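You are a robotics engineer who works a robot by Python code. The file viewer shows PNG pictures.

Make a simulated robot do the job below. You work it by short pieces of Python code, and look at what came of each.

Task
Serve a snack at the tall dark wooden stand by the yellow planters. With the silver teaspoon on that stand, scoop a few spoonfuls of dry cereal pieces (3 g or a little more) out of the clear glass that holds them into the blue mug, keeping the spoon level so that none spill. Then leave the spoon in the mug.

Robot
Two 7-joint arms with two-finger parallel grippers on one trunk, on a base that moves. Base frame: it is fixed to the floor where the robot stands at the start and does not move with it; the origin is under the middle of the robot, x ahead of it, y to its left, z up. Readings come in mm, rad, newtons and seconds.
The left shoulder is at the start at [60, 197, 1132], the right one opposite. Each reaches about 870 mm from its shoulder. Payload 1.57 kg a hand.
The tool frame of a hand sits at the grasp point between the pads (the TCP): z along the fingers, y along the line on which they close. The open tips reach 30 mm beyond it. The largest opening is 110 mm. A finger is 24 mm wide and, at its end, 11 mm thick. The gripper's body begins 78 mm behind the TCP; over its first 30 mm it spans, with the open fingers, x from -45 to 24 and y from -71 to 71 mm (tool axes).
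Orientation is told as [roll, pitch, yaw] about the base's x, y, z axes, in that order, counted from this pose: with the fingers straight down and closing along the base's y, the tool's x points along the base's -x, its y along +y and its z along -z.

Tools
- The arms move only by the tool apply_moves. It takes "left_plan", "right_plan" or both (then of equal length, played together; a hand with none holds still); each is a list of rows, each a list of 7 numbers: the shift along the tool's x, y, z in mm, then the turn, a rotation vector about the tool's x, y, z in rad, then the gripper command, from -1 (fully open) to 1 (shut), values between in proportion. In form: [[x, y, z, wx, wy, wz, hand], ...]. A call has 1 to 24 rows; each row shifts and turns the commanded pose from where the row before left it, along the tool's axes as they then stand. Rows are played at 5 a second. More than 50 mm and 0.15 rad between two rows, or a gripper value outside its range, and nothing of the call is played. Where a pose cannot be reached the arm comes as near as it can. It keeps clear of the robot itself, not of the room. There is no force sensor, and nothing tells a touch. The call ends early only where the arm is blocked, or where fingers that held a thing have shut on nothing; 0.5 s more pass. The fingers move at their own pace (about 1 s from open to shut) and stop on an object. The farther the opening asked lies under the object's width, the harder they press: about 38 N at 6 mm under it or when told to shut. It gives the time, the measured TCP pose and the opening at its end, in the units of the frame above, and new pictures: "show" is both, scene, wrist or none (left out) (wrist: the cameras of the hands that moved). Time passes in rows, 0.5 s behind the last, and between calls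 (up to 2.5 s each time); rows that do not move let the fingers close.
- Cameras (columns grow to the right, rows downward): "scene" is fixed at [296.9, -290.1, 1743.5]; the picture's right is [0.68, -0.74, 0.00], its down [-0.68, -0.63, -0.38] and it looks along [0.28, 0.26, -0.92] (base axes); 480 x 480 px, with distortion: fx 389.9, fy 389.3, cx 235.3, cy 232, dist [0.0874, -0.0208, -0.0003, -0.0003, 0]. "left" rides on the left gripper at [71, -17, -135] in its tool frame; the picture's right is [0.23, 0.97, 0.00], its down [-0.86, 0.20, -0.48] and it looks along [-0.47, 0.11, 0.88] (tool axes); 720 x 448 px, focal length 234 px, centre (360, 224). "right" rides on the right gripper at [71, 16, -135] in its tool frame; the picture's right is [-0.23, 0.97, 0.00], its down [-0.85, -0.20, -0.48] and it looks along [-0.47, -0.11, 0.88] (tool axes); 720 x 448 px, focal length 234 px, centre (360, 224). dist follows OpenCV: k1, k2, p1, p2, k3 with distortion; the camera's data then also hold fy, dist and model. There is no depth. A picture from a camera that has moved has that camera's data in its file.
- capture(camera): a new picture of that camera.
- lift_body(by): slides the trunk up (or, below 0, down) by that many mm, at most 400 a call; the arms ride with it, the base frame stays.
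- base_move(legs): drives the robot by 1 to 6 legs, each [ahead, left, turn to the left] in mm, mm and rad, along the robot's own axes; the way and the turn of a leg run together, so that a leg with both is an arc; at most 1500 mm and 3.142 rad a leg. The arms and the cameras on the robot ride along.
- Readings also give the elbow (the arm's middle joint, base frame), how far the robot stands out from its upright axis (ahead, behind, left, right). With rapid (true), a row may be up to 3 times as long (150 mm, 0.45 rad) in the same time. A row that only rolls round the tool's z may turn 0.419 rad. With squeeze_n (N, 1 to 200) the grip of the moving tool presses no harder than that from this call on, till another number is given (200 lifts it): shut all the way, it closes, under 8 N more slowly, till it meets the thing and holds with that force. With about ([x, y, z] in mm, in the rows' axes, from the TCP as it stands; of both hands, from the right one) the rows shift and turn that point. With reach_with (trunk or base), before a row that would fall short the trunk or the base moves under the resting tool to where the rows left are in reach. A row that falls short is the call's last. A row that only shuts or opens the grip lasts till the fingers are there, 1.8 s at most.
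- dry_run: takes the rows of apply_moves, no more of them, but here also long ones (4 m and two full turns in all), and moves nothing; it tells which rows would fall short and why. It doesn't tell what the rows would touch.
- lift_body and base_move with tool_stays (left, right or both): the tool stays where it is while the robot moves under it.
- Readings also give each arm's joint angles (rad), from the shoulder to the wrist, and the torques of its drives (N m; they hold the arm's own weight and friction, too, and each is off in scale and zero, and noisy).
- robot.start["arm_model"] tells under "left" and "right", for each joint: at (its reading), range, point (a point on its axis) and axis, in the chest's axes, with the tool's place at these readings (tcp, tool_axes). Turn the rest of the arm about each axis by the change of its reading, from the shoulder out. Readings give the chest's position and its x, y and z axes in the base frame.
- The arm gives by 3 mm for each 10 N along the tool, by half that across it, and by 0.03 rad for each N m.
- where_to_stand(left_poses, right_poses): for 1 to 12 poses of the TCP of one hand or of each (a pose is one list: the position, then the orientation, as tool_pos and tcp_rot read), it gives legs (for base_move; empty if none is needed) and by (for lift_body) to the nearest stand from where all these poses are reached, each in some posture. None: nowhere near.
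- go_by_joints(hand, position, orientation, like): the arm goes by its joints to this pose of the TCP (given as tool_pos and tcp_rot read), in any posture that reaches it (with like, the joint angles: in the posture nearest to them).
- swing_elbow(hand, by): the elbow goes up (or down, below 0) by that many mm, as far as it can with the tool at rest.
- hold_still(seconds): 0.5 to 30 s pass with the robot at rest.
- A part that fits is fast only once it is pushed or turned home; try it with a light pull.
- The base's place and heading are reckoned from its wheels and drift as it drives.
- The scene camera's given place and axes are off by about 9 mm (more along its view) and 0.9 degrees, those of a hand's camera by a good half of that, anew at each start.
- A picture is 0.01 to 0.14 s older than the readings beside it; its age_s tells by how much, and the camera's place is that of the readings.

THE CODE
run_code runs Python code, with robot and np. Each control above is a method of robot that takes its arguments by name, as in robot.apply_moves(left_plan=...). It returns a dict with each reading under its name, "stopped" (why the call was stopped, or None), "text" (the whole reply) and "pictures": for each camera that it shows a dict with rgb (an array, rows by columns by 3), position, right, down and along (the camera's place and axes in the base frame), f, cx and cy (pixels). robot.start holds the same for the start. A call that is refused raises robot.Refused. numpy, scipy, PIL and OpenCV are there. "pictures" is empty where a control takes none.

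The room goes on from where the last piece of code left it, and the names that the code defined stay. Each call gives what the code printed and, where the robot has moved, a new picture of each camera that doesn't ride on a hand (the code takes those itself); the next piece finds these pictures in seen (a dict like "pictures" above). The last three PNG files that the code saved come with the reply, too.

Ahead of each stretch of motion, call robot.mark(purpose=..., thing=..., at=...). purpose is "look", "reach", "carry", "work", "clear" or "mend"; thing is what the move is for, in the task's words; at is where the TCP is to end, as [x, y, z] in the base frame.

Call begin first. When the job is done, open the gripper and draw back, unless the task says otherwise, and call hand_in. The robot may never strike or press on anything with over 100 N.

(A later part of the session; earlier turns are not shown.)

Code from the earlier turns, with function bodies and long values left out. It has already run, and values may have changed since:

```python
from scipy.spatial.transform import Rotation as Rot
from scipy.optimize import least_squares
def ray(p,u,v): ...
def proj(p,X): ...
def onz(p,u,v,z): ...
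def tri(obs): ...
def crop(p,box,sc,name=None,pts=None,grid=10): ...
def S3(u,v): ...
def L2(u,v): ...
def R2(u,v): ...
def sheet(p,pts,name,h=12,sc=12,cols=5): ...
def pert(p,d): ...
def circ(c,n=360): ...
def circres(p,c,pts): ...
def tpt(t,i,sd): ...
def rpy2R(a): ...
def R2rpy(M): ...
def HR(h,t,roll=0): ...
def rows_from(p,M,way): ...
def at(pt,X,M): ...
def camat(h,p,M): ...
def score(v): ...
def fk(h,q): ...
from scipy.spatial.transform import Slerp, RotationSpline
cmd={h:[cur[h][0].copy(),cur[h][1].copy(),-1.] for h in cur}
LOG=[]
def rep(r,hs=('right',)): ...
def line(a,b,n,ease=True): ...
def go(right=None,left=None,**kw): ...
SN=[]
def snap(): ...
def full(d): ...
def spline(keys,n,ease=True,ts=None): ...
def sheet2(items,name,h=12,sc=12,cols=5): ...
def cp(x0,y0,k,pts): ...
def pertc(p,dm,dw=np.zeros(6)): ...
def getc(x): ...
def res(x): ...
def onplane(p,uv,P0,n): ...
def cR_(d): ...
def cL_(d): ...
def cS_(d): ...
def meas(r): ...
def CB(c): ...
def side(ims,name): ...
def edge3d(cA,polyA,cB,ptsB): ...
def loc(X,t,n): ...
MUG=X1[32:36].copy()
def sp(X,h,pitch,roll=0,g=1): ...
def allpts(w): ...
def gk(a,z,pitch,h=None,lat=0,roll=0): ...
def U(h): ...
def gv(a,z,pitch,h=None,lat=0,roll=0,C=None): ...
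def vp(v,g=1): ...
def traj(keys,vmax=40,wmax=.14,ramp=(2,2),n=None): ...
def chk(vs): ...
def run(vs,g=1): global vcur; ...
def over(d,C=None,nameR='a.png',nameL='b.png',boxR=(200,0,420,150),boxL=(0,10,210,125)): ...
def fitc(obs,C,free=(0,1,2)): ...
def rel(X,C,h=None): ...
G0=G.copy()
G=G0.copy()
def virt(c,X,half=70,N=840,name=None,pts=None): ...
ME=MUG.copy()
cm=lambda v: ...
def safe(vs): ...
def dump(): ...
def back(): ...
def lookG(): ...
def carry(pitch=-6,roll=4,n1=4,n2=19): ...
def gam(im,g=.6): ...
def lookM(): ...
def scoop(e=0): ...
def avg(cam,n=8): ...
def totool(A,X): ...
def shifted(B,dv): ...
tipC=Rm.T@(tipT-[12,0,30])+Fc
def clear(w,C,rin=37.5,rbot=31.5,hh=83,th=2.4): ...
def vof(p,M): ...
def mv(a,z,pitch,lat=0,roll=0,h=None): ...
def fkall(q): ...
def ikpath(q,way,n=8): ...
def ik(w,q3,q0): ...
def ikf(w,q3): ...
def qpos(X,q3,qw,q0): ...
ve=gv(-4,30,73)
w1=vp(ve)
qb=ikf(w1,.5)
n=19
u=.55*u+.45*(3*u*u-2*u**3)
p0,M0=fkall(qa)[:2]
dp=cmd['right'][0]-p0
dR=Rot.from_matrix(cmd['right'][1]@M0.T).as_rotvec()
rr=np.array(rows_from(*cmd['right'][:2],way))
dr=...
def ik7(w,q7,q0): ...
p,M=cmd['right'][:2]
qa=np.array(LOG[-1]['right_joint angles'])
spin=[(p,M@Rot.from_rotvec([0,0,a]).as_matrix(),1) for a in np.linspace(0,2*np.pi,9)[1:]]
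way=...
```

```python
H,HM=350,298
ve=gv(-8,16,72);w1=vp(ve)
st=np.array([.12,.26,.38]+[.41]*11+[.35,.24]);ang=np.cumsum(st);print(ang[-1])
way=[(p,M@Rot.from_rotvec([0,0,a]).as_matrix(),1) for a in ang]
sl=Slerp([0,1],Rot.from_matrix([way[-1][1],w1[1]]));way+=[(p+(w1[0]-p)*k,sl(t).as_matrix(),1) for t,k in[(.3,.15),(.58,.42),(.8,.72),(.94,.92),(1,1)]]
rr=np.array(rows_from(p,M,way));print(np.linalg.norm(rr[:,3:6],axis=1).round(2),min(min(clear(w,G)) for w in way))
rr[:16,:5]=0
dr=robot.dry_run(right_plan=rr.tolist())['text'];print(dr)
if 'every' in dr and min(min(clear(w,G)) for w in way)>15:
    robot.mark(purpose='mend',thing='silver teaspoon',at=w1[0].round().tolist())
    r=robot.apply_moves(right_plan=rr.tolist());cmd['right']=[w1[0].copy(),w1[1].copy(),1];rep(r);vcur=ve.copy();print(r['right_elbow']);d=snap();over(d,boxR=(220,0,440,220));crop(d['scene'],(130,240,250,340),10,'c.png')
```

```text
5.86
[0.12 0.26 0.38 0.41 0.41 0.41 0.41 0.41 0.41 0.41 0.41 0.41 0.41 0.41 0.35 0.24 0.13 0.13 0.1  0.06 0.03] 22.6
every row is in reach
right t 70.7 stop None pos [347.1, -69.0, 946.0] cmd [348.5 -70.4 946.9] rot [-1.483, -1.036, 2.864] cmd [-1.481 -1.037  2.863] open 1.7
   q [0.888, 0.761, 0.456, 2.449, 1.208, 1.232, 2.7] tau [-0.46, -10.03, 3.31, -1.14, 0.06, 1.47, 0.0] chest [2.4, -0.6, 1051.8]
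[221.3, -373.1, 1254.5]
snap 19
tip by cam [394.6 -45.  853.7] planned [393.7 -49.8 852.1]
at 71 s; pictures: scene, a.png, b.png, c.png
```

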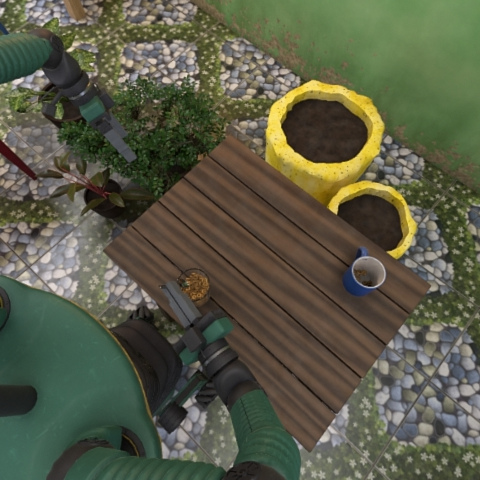

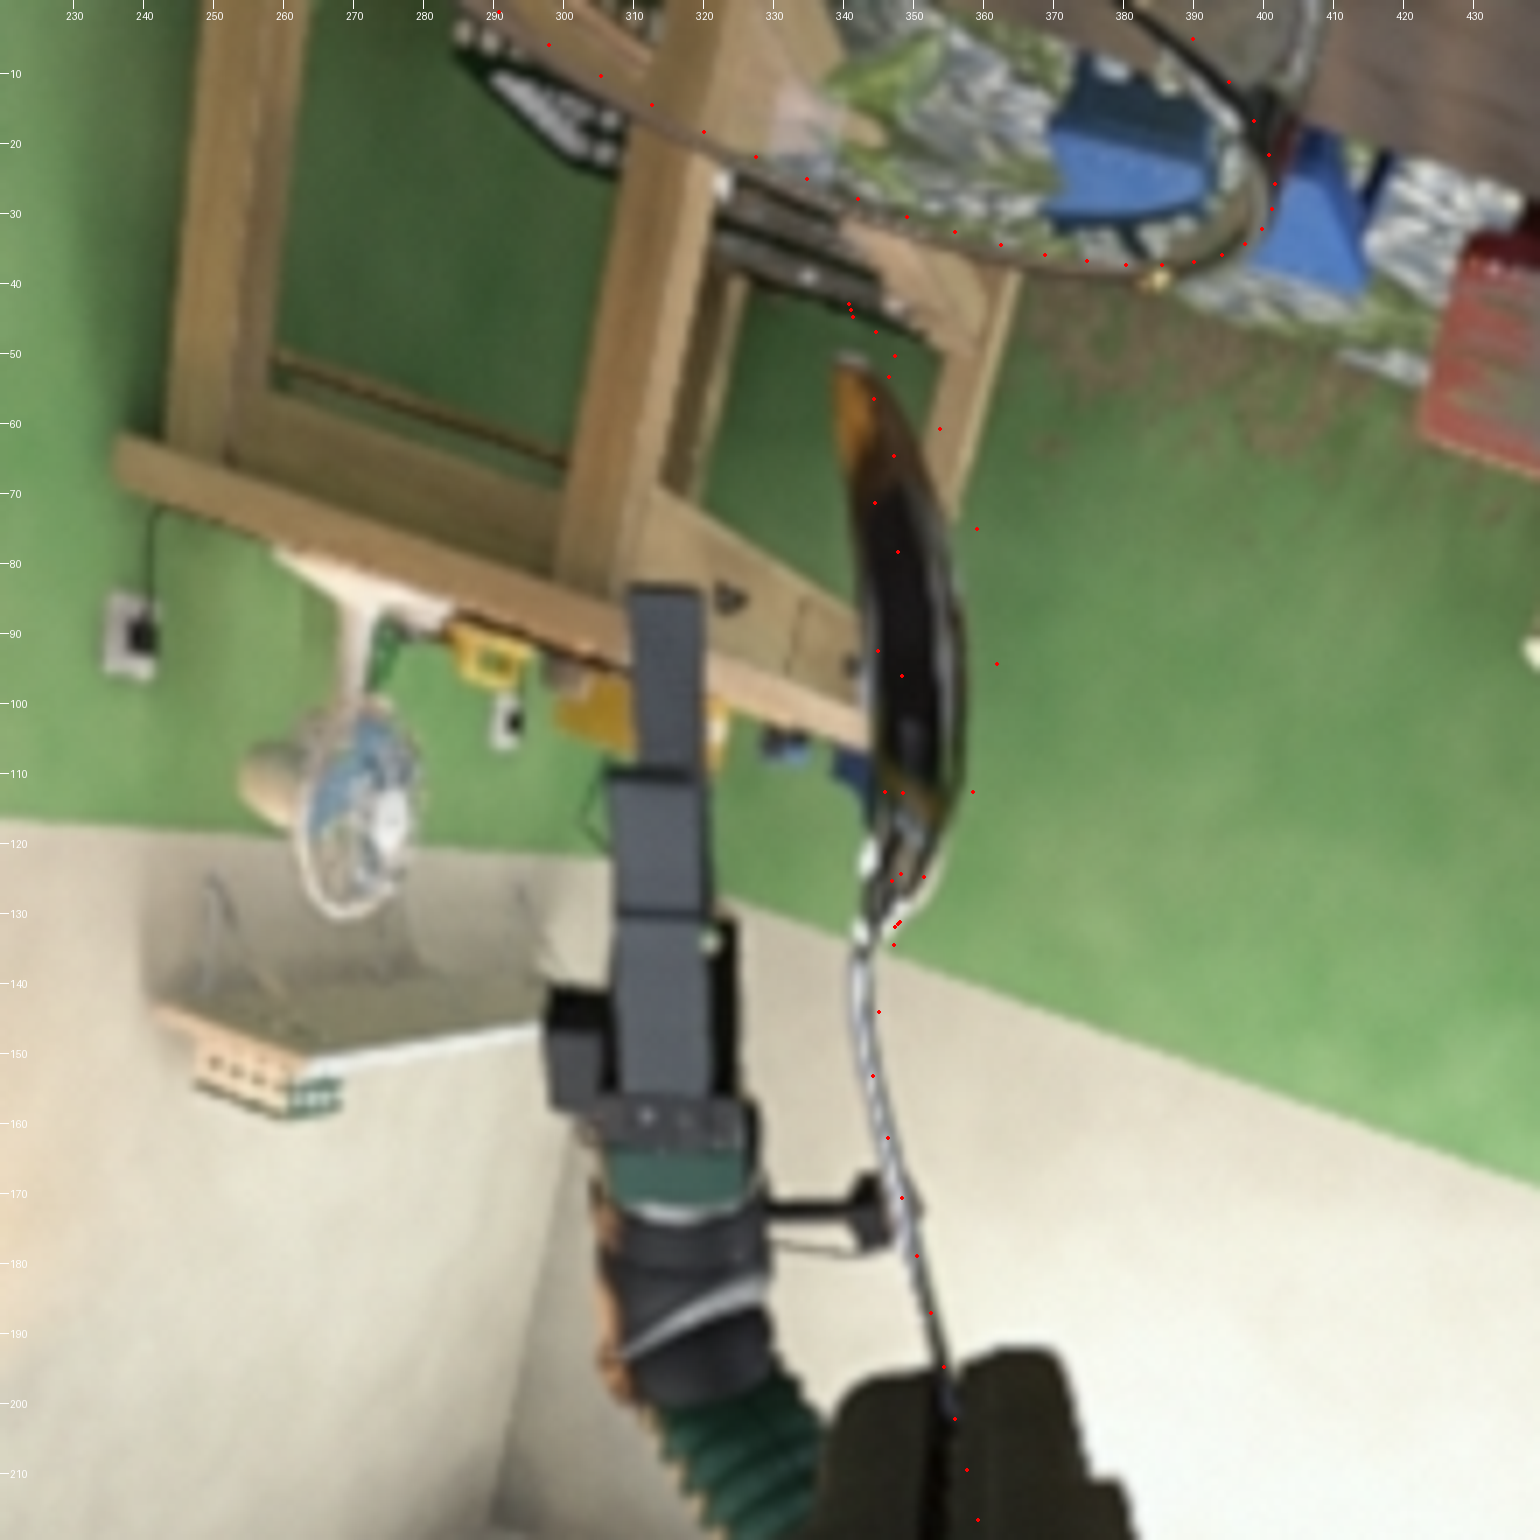

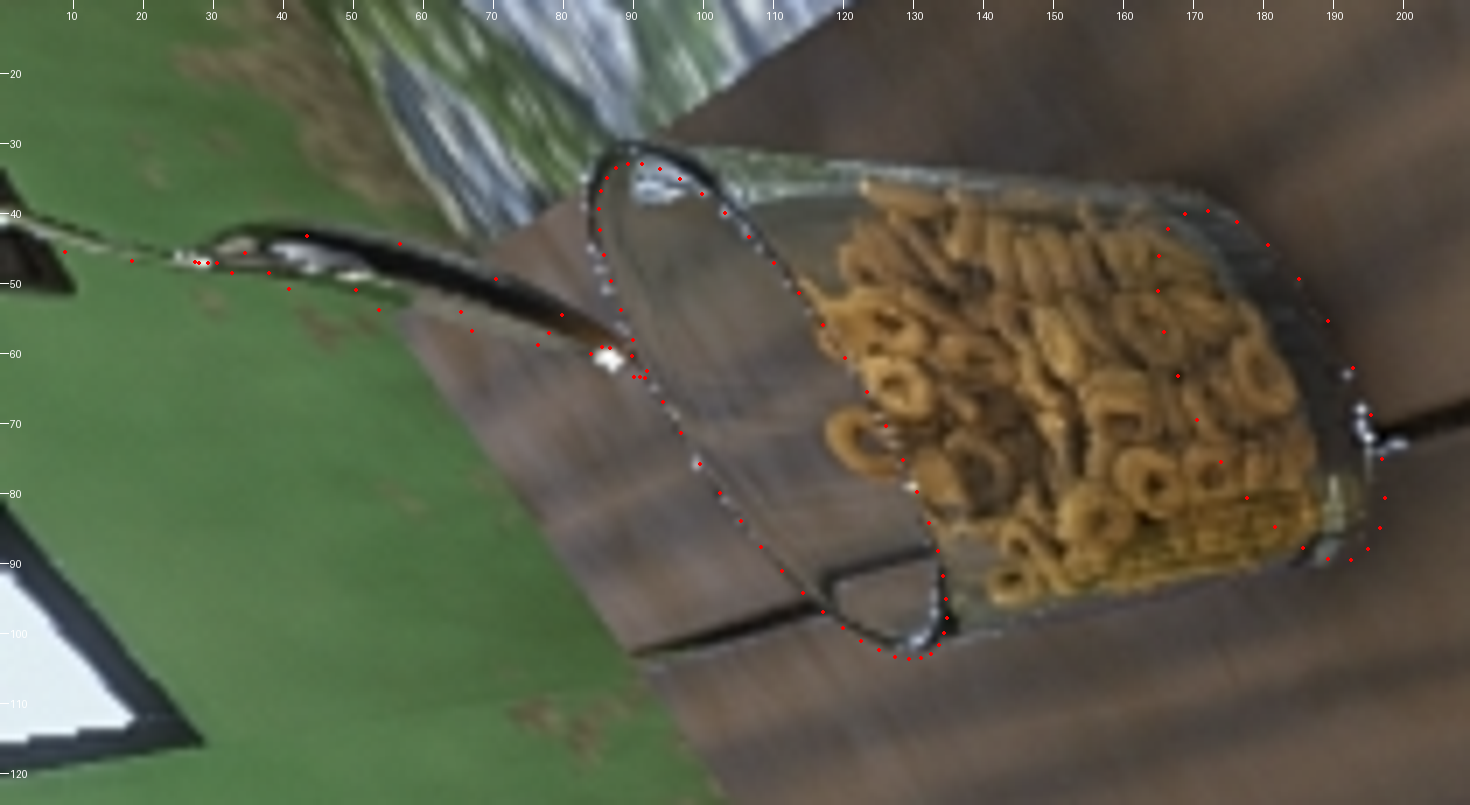

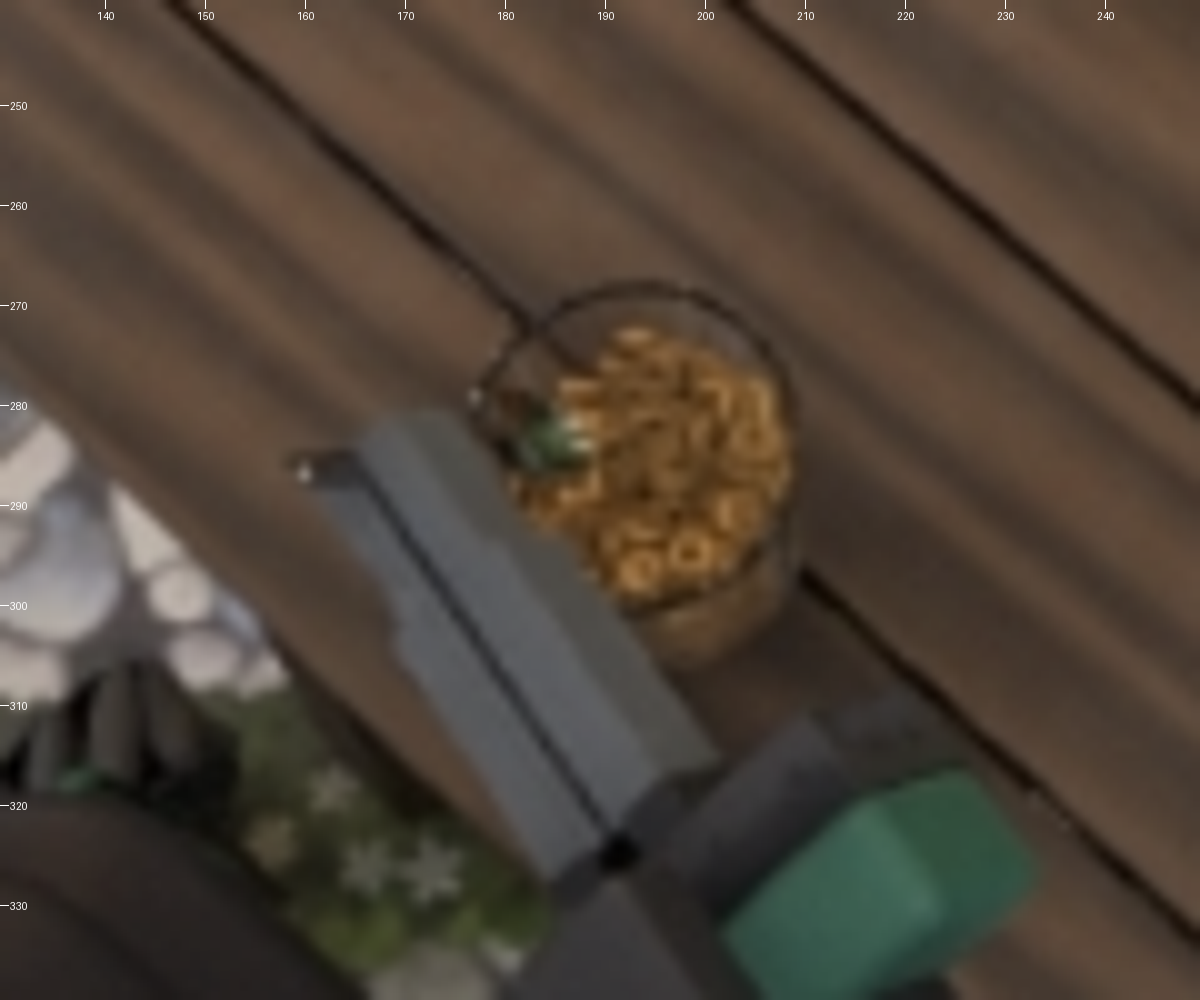

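```python
A,B,Cc=cR_(d),cL_(d),cS_(d)
rimS=cp(130,240,10,[(640,287),(720,308),(775,370),(795,450),(780,520),(680,607),(485,400),(520,335),(570,300)])
GW,e=fitc([(Cc,rimS),(B,cp(0,10,7,[(630,146),(690,168),(750,235),(810,310),(925,530),(935,600),(910,645),(825,605),(700,462),(660,405),(600,270),(587,200)]))],G0,(0,1));print(GW,e)
t=tri([(Cc,187,282),(B,88.6,61.7)]);print(t,rel(t[0],GW))
t=tri([(cS_(SN[18]),188.5,280.3),(B,77,67)]);print(t,rel(t[0],GW,360),'planned -4 0 30')
rimR=cp(220,0,7,[(500,30),(600,90),(700,140),(850,210),(1000,255),(1100,272),(1160,275),(1225,252),(1270,205),(1268,150),(1220,85),(1140,10)])
GR,e=fitc([(A,rimR)],G);print(GR,e,rel(A['position']+CB(A)@tipC,GR))
```

```text
[398.626 -54.008 834.85   38.734] 0.82
(array([391.8, -44.7, 854.6]), [0.1, 0.1]) [-8.3  8.  19.7]
(array([395.7, -47.9, 867.3]), [0.1, 0.1]) [-2.9  6.1 32.4] planned -4 0 30
[401.351 -54.7   837.642  38.734] 1.22 [-8.3  8.4 16.1]
at 71 s; pictures: none, as the robot has not moved
```

```python
G[:3]+=-7.5*U(H+90)+[0,0,-2]
FP=np.array([(x,y,z) for x in np.linspace(-12,12,9) for y in(-12,0,4,8,12) for z in(30,27,24,20,15,10,6)]+[(x,y,z) for x in(-12,12) for y in(-19,0,10,19) for z in range(-78,8,4)]+[(x,y,-78) for x in(-45,24) for y in range(-70,71,5)])
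def scoopv(e=0):
    K=[(-11,-30-e,72),(-7,-44-e,70),(3,-54-e,64+.3*e),(14,-59-e,60+.8*e),(23,-57-e,58+e),(28,-49-e,50+1.3*e),(30,-37,36),(31,-26,27),(32,-14,17),(32,-1,8),(25,26,-3)]
    return traj([vcur]+[gv(*k) for k in K],vmax=[28,16,9,9,9,9,9,9,9,9,10,12],wmax=.085,ramp=(2,3),n=24)
vs=scoopv()
for v in vs:print(rel(v[:3],G),v[4].round(),clear(vp(v),G))
def lookG():
    d=snap();a=virt(cR_(d),vcur[:3]-22*U(H),half=55,N=660);b=virt(cL_(d),GW[:3]+[0,0,5],half=55,N=660);side([a,b],'a.png')
    side([crop({'rgb':avg('scene',4).astype('uint8')},(140,255,220,330),12),crop(d['right'],(310,35,400,215),5)],'b.png');return d
if safe(vs):
    robot.mark(purpose='work',thing='dry cereal pieces in the clear glass',at=vp(vs[-1])[0].round().tolist());r=run(vs);d=lookG()
```

```text
[-8.7  6.6 13.4] 72.0 [24.3, 59.1, 89.1]
[-10.5   3.1  -5.7] 72.0 [13.1, 40.2, 71.2]
[-11.    0.4 -25. ] 72.0 [6.3, 22.0, 52.8]
[ -9.4  -0.1 -38.7] 71.0 [6.3, 11.8, 39.2]
[ -5.4   0.  -46.5] 69.0 [8.5, 11.8, 30.0]
[  0.2  -0.  -52. ] 66.0 [11.9, 11.7, 22.1]
[  7.2  -0.  -56.7] 62.0 [16.9, 10.5, 14.1]
[ 15.3   0.  -58.9] 60.0 [18.6, 11.8, 7.0]
[ 23.5   0.  -56.7] 58.0 [10.7, 16.3, 5.1]
[ 26.9  -0.  -52. ] 53.0 [7.5, 15.4, 4.7]
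[ 28.3  -0.  -47.6] 48.0 [6.4, 13.2, 4.8]
[ 29.1  -0.  -43.9] 44.0 [5.8, 10.3, 6.1]
[ 29.6   0.  -40.1] 39.0 [5.5, 7.6, 7.6]
[ 30.2  -0.  -35.6] 35.0 [5.2, 5.6, 9.5]
[ 30.7  -0.  -29.9] 30.0 [5.1, 5.0, 11.4]
[ 31.2  -0.  -24.1] 25.0 [4.9, 4.8, 12.9]
[ 31.8  -0.  -18.8] 21.0 [4.7, 4.4, 13.8]
[ 32.  -0. -13.] 16.0 [4.8, 4.3, 14.8]
[32.  -0.  -6.8] 12.0 [5.1, 4.8, 15.5]
[31.9 -0.   0.9] 7.0 [5.7, 6.8, 15.5]
[30.  -0.  10.5] 3.0 [12.4, 11.2, 16.2]
[27.1 -0.  19.8] -1.0 [20.7, 16.6, 17.8]
[25.3 -0.  25.1] -3.0 [25.8, 20.0, 19.2]
[25. -0. 26.] -3.0 [26.5, 20.6, 19.5]
rows 24 max 19.5 0.08
glass 4.3 mug 306.4 body 70 low 743.0 wrist 329 every row is in reach
right t 75.7 stop None pos [322.4, -71.4, 845.5] cmd [321.3 -73.3 846.5] rot [-1.584, 0.266, 2.921] cmd [-1.585  0.269  2.912] open 1.7
   q [1.08, 1.272, 0.471, 2.32, 0.97, 0.984, 1.248] tau [-0.06, -10.88, 4.58, 2.11, -0.18, 1.46, -0.07] chest [2.5, -0.9, 1051.4]
snap 20
at 76 s; pictures: scene, a.png, b.png
```

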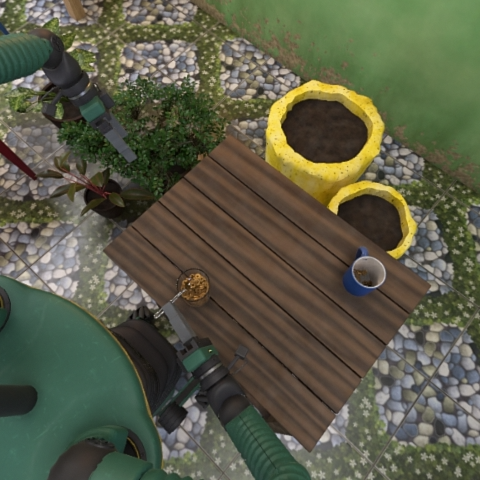

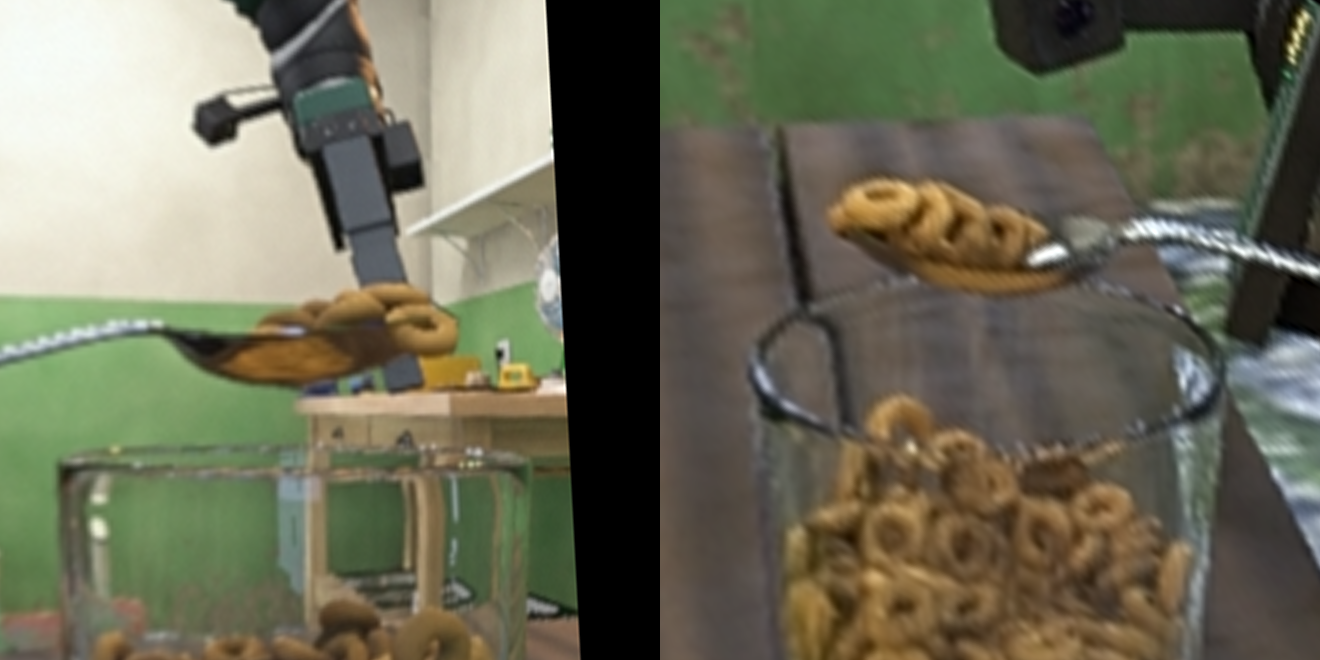

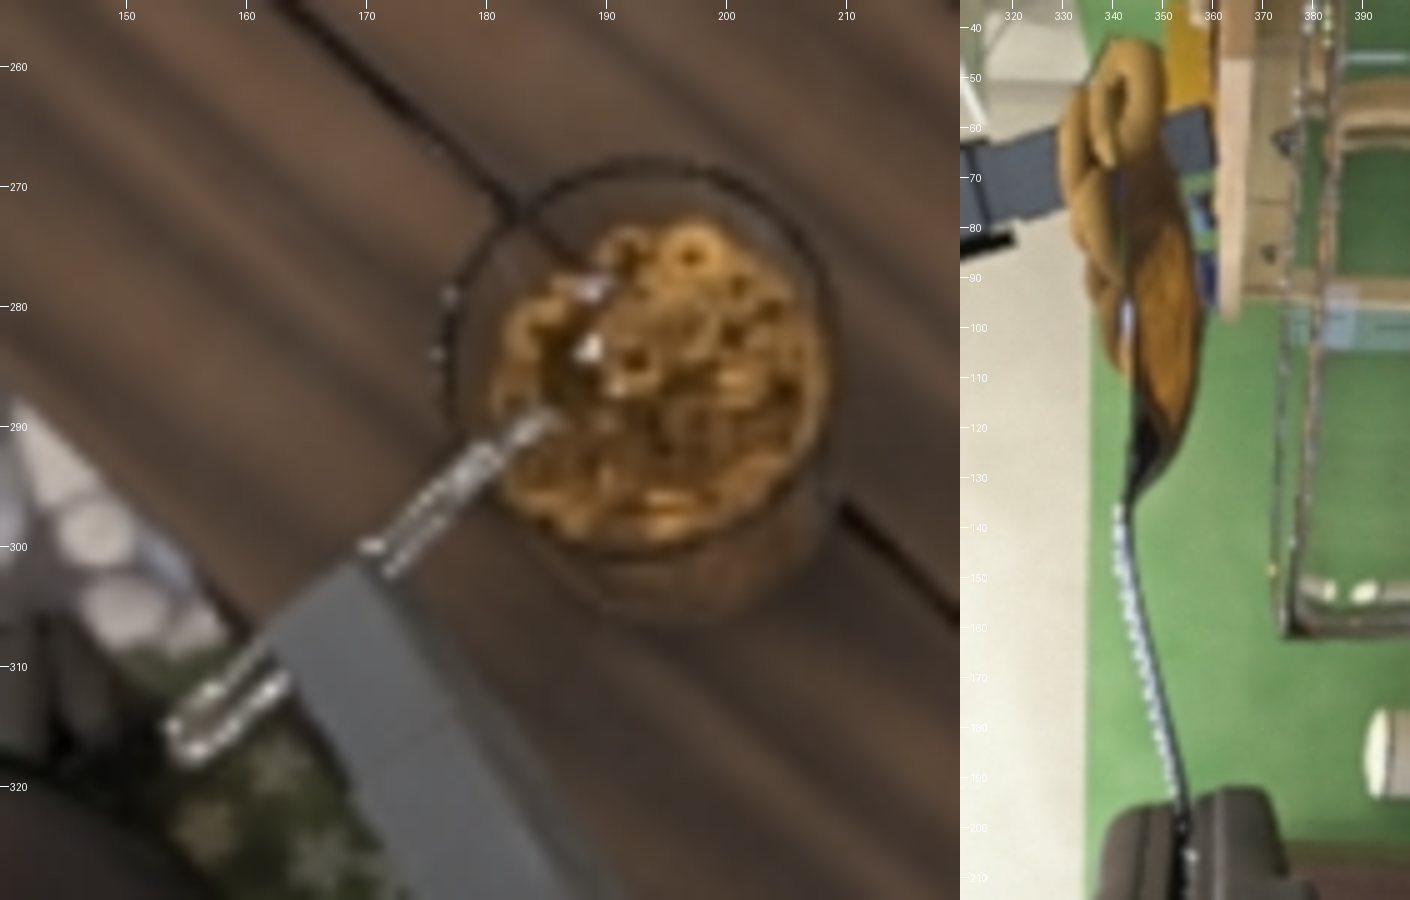

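```python
v1=gv(24,38,-7,None,0,-6)
vs=[vcur+(v1-vcur)*k for k in(.16,.5,.84,1)]
robot.mark(purpose='carry',thing='spoonful of dry cereal pieces to the blue mug',at=vp(mv(19,28,-6,0,-6))[0].round().tolist())
r=run(vs);d=snap()
side([crop(k['right'],(320,35,370,140),10).rotate(-90,expand=True).resize((735,350)) for k in SN[-2:]],'c.png')
side([virt(cL_(k),GW[:3]+[5,0,z],half=35,N=700) for k,z in((SN[-2],26),(d,36))],'a.png')
crop({'rgb':avg('scene',4).astype('uint8')},(170,260,215,305),20,'b.png')
```

```text
right t 77.0 stop None pos [319.8, -72.7, 852.1] cmd [321.1 -74.2 854.5] rot [-1.479, 0.337, 2.936] cmd [-1.479  0.343  2.935] open 1.7
   q [1.112, 1.168, 0.511, 2.409, 1.026, 0.89, 1.178] tau [0.29, -10.84, 4.92, 1.56, -0.02, 1.33, -0.08] chest [2.5, -0.9, 1051.4]
snap 21
at 77 s; pictures: scene, c.png, a.png, b.png
```

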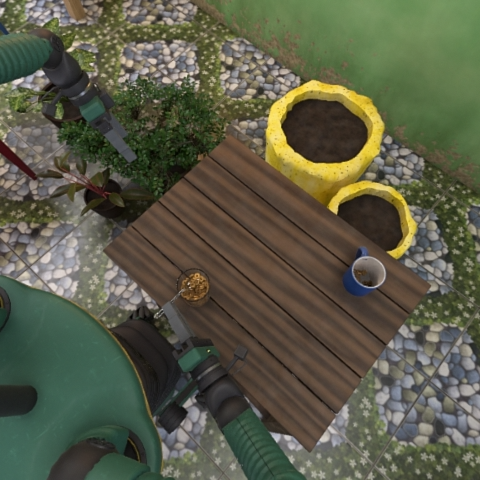

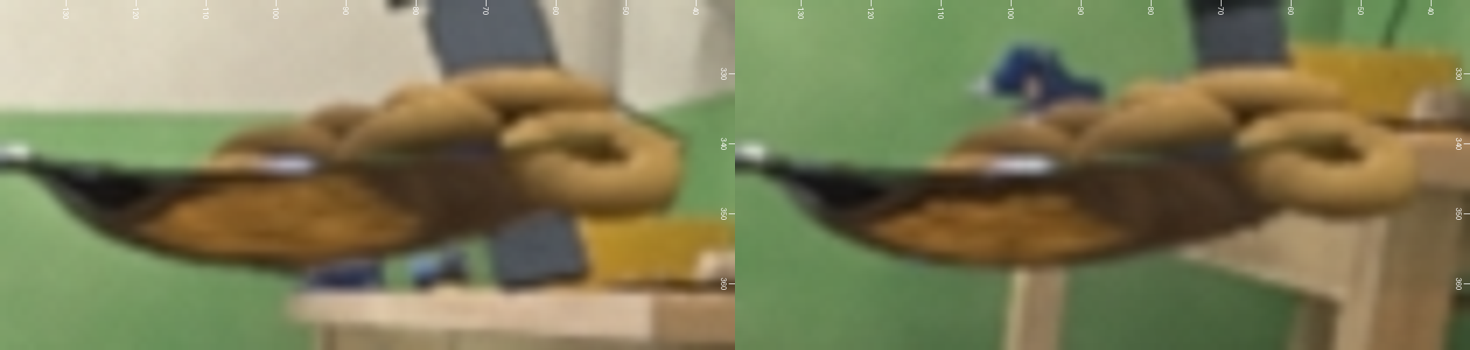

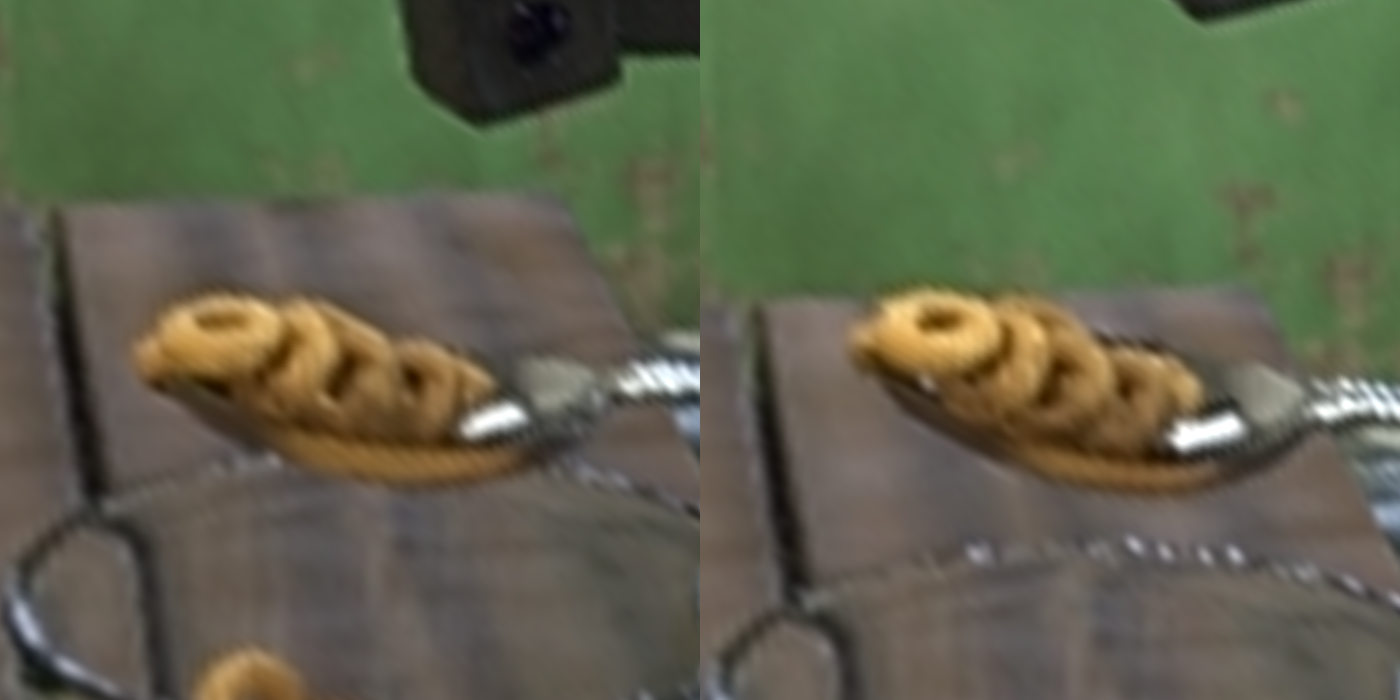

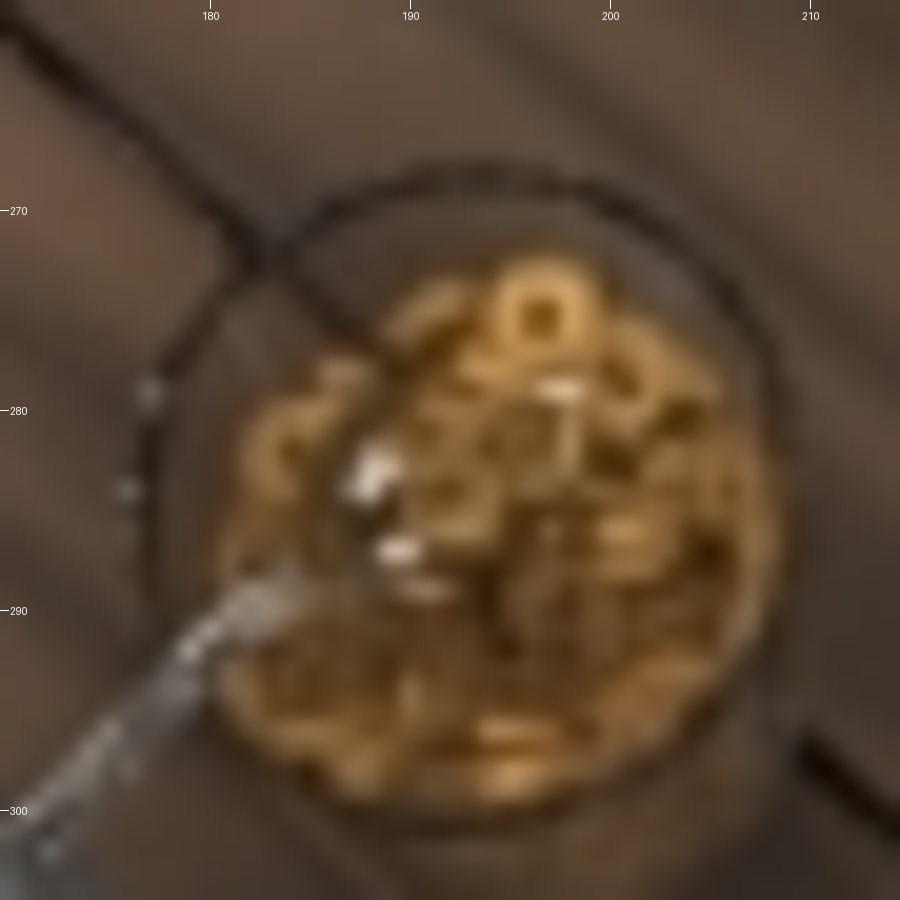

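```python
ME=MUG.copy();ME[:3]-=[1,4,2]
CAMB=np.array([(x,y,z) for x in(45,95) for y in(-8,40) for z in(-160,-115)]+[(x,y,z) for x in(-45,0,30) for y in(-72,72) for z in(-78,-130)])
S5=lambda u:(lambda u:.5*(u**3*(10-15*u+6*u*u))+.5*u*u*(3-2*u))(np.clip(u,0,1));S3_=lambda u:(lambda u:u*u*(3-2*u))(np.clip(u,0,1))
def carry2(pitch,roll,n=24,n1=6,lead=0):
    v0=vcur.copy();v1=gv(24,46,pitch,None,0,roll);v2=mv(19,30,pitch,0,roll)
    vs=[v0+(v1-v0)*S3_(i/n1)+(v2-v1)*S5((i-lead)/(n-lead)) for i in range(1,n+1)]
    assert safe(vs)
    robot.mark(purpose='carry',thing='spoonful of dry cereal pieces to the blue mug',at=vp(vs[-1])[0].round().tolist());return run(vs)
def lookM():
    d=snap();a=virt(cR_(d),vcur[:3]-20*U(HM)-[0,0,10],half=55,N=660,pts=circ(MUG,24));b=virt(cL_(d),MUG[:3]+[0,0,15],half=55,N=660);side([a,b],'a.png')
    gam(crop({'rgb':avg('scene',4).astype('uint8')},(325,235,400,300),16),.8).save('b.png');return d
r=carry2(-7,-6);d=lookM()
```

```text
rows 24 max 26.7 0.064
glass 5.8 mug 15.9 body 78 low 774.0 wrist 440 every row is in reach
right t 82.5 stop None pos [635.0, -283.5, 848.7] cmd [ 634.8 -285.8  849.5] rot [-1.477, 0.342, 2.029] cmd [-1.479  0.343  2.027] open 1.7
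   q [1.134, 1.347, 0.775, 1.817, 1.833, 0.74, 1.094] tau [-0.65, -15.43, 8.42, -1.77, -0.09, 1.32, -0.08] chest [2.9, -0.9, 1051.4]
snap 22
at 83 s; pictures: scene, a.png, b.png
```

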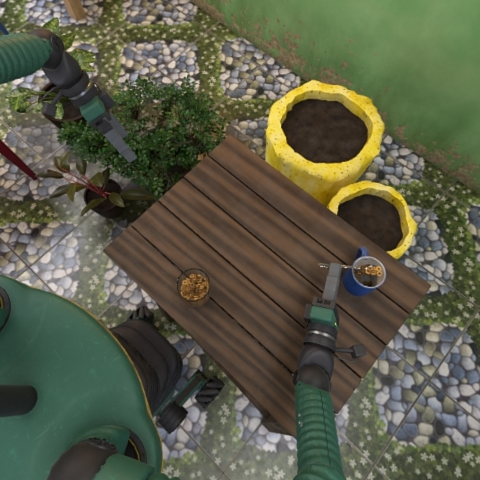

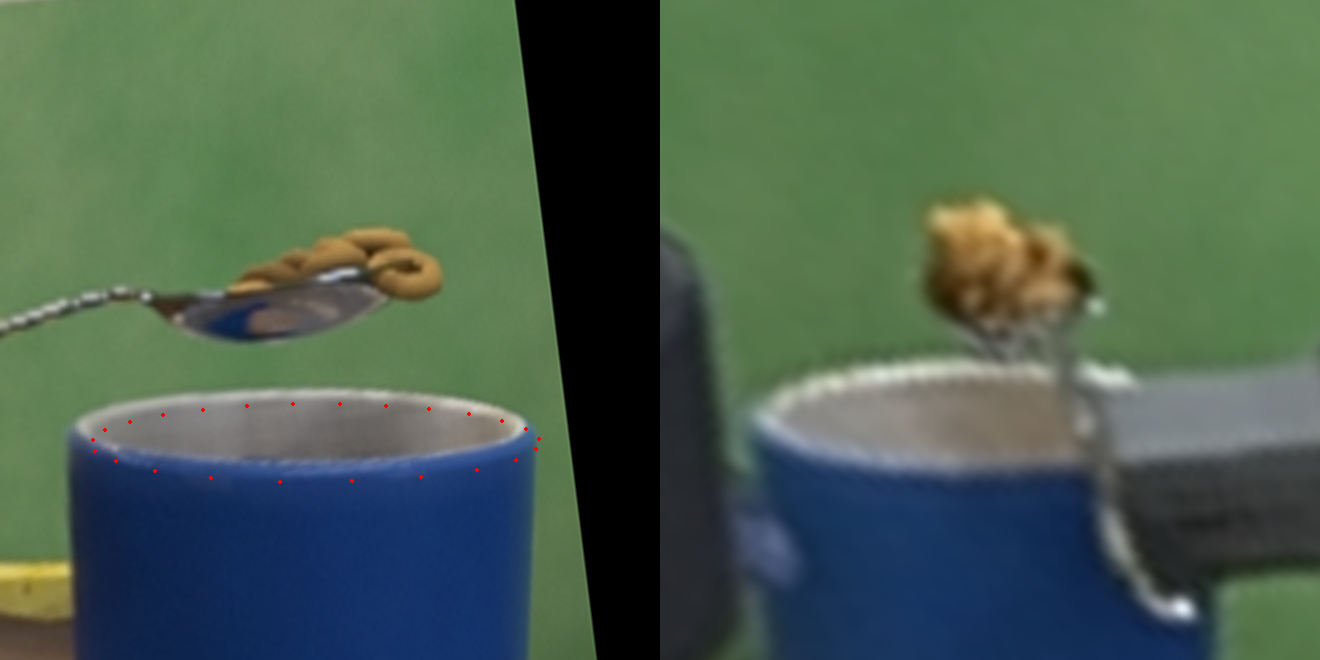

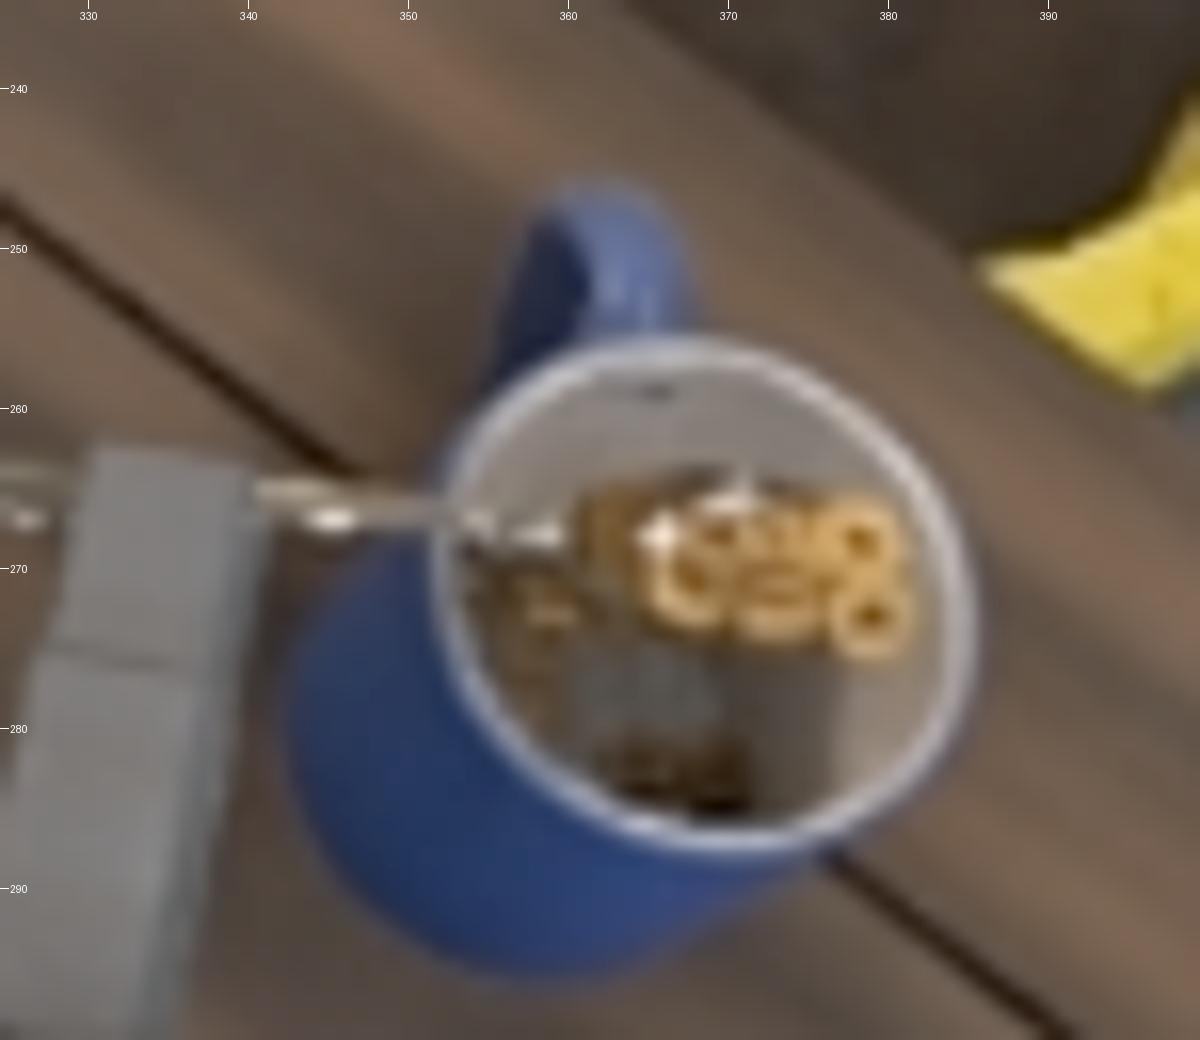

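```python
def unvirt(c,X,half,N,pts):
    al=np.array(X,float)-c['position'];al/=np.linalg.norm(al);rt=np.cross(al,[0,0,1]);rt/=np.linalg.norm(rt);dn=np.cross(al,rt)
    return [tuple(proj(c,np.array(X)+(a/N*2-1)*half*rt+(b/N*2-1)*half*dn)[0]) for a,b in pts]
A=cR_(d);rim=unvirt(A,vcur[:3]-20*U(HM)-[0,0,10],55,660,[(80,427),(130,406),(200,396),(300,392),(400,397),(480,409),(524,430),(480,448),(400,459),(300,463),(200,458),(120,446)])
MR,e=fitc([(A,rim)],MUG);rl=rel(A['position']+CB(A)@tipC,MR,HM);print(MR,e,rl)
err=np.clip(rl-[19,0,30],-5,5);ME[:3]-=err[0]*U(HM)+.7*err[1]*U(HM+90)+[0,0,err[2]];print(ME)
def dump():
    vs=traj([vcur,mv(18,6,11,0,-3),mv(15,-16,33),mv(9,-30,52),mv(4,-36,68)],vmax=14,wmax=.13,ramp=(2,3))
    assert safe(vs)
    robot.mark(purpose='work',thing='dry cereal pieces into the blue mug',at=vp(vs[-1])[0].round().tolist());return run(vs)
def back():
    a=mv(0,22,66);b=gv(-8,16,72)
    k=lambda t,z:(a+(b-a)*t)+np.array([0,0,z,0,0,0])
    vs=traj([vcur,a,k(.2,16),k(.75,18),k(.96,10),b],vmax=[25,30,46,46,30,20],wmax=.14,ramp=(2,2))
    assert safe(vs)
    robot.mark(purpose='reach',thing='dry cereal pieces in the clear glass',at=vp(vs[-1])[0].round().tolist());return run(vs)
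ok=lambda r:(not r['stopped']) and 1<r['right_opening']<2.5
r=dump()
if ok(r):r=back()
d=snap();side([virt(cR_(d),GW[:3]+[0,0,25],half=55,N=660),virt(cL_(d),GW[:3],half=55,N=660,pts=circ(GW,24))],'a.png')
gam(crop({'rgb':avg('scene',4).astype('uint8')},(325,235,400,300),12),.8).save('b.png')
```

```text
[ 700.141 -336.39   841.235   37.219] 0.98 [19.8 -1.9 27.4]
[ 698.998 -341.767  839.669   37.219]
rows 13 max 8.8 0.125
glass 205.4 mug 12.1 body 80 low 774.0 wrist 463 every row is in reach
right t 85.6 stop None pos [654.9, -313.4, 895.0] cmd [ 653.7 -316.7  895.5] rot [-1.49, -0.969, 1.967] cmd [-1.494 -0.968  1.966] open 1.7
   q [1.203, 1.337, 0.885, 1.712, 1.588, 0.661, 2.67] tau [-0.02, -15.76, 8.59, -1.96, 0.01, 1.33, 0.01] chest [2.9, -0.9, 1051.4]
rows 15 max 41.1 0.097
glass 29.2 mug 16.5 body 98 low 804.0 wrist 461 every row is in reach
right t 89.3 stop None pos [346.6, -76.7, 945.3] cmd [347.2 -77.8 944.9] rot [-1.486, -1.038, 2.871] cmd [-1.481 -1.037  2.863] open 1.7
   q [1.244, 0.962, 0.791, 2.436, 0.983, 0.953, 2.876] tau [0.06, -10.16, 5.37, -0.39, 0.26, 1.36, 0.01] chest [2.0, -0.8, 1051.2]
snap 23
at 89 s; pictures: scene, a.png, b.png
```

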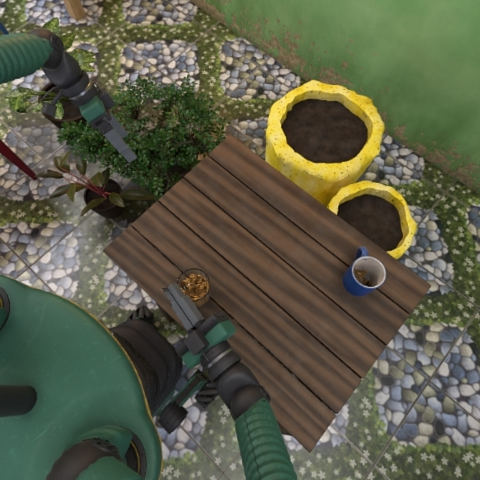

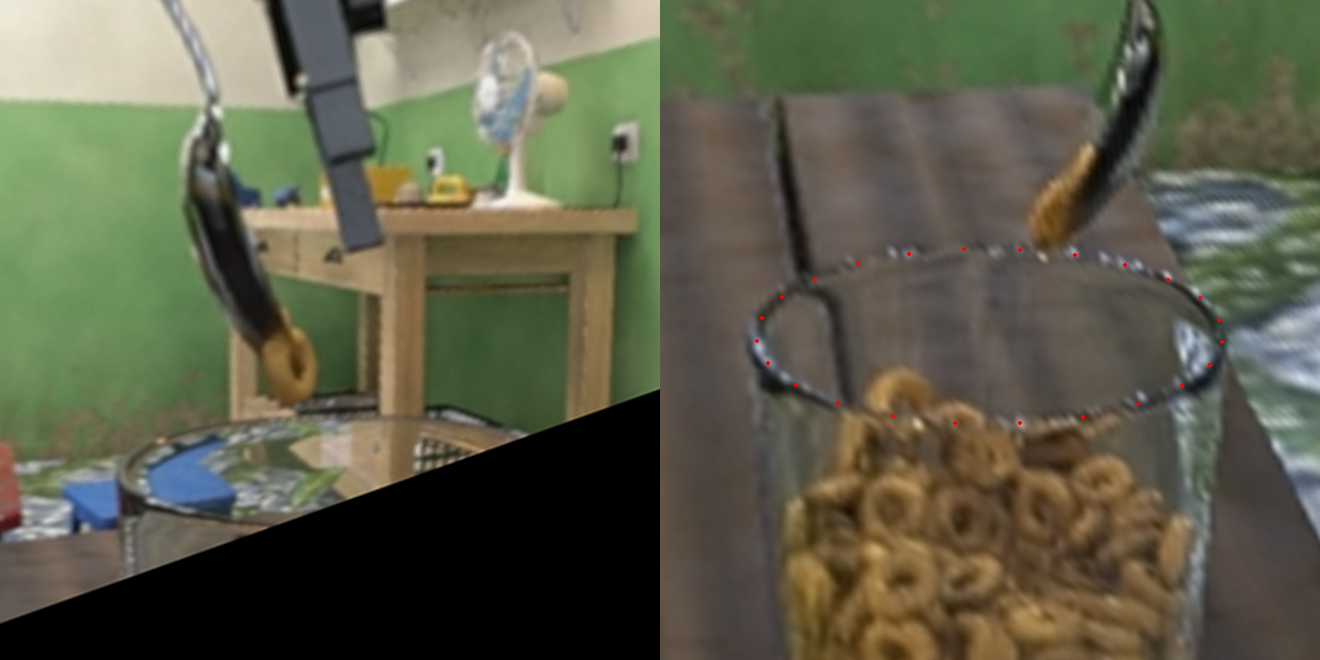

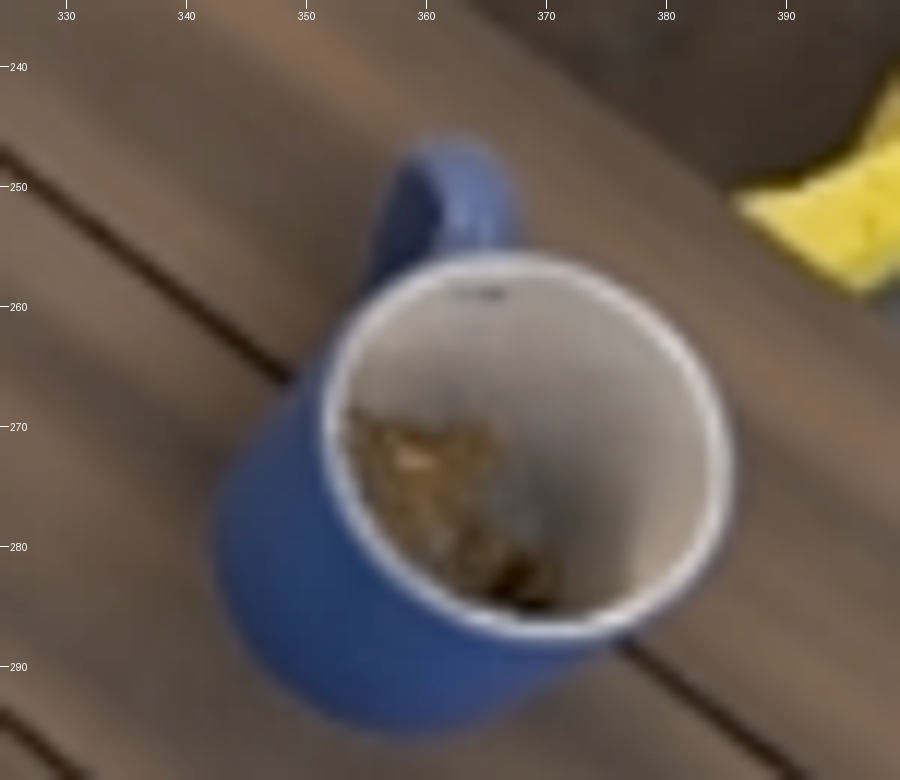

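```python
def scoopv(e=0,gap=0):
    K=[(-11,-30-e,72),(-7,-44-e,70),(3,-54-e,64+.3*e),(14,-59-e,60+.8*e),(23-gap,-57-e,58+e),(28-gap,-49-e,50+1.3*e),(30-gap,-37,36),(31-gap,-26,27),(32-gap,-14,17),(32-gap,-1,8),(25,34,-5)]
    return traj([vcur]+[gv(*k) for k in K],vmax=[28,16,9,9,9,9,9,9,9,9,11,14],wmax=.085,ramp=(2,3),n=24)
def scoop(e,gap):
    vs=scoopv(e,gap);assert safe(vs)
    robot.mark(purpose='work',thing='dry cereal pieces in the clear glass',at=vp(vs[-1])[0].round().tolist());return run(vs)
r=scoop(2.5,1.5);d=lookG()
```

```text
rows 24 max 20.1 0.083
glass 4.1 mug 303.7 body 70 low 762.0 wrist 330 every row is in reach
right t 94.3 stop None pos [322.3, -72.0, 850.9] cmd [321.9 -73.4 851. ] rot [-1.586, 0.297, 2.913] cmd [-1.587  0.304  2.912] open 1.7
   q [1.456, 1.52, 0.742, 2.327, 0.475, 0.684, 1.667] tau [-0.59, -9.89, 6.31, 2.58, 0.34, 1.36, 0.0] chest [1.7, -1.0, 1050.7]
snap 24
at 94 s; pictures: scene, a.png, b.png
```

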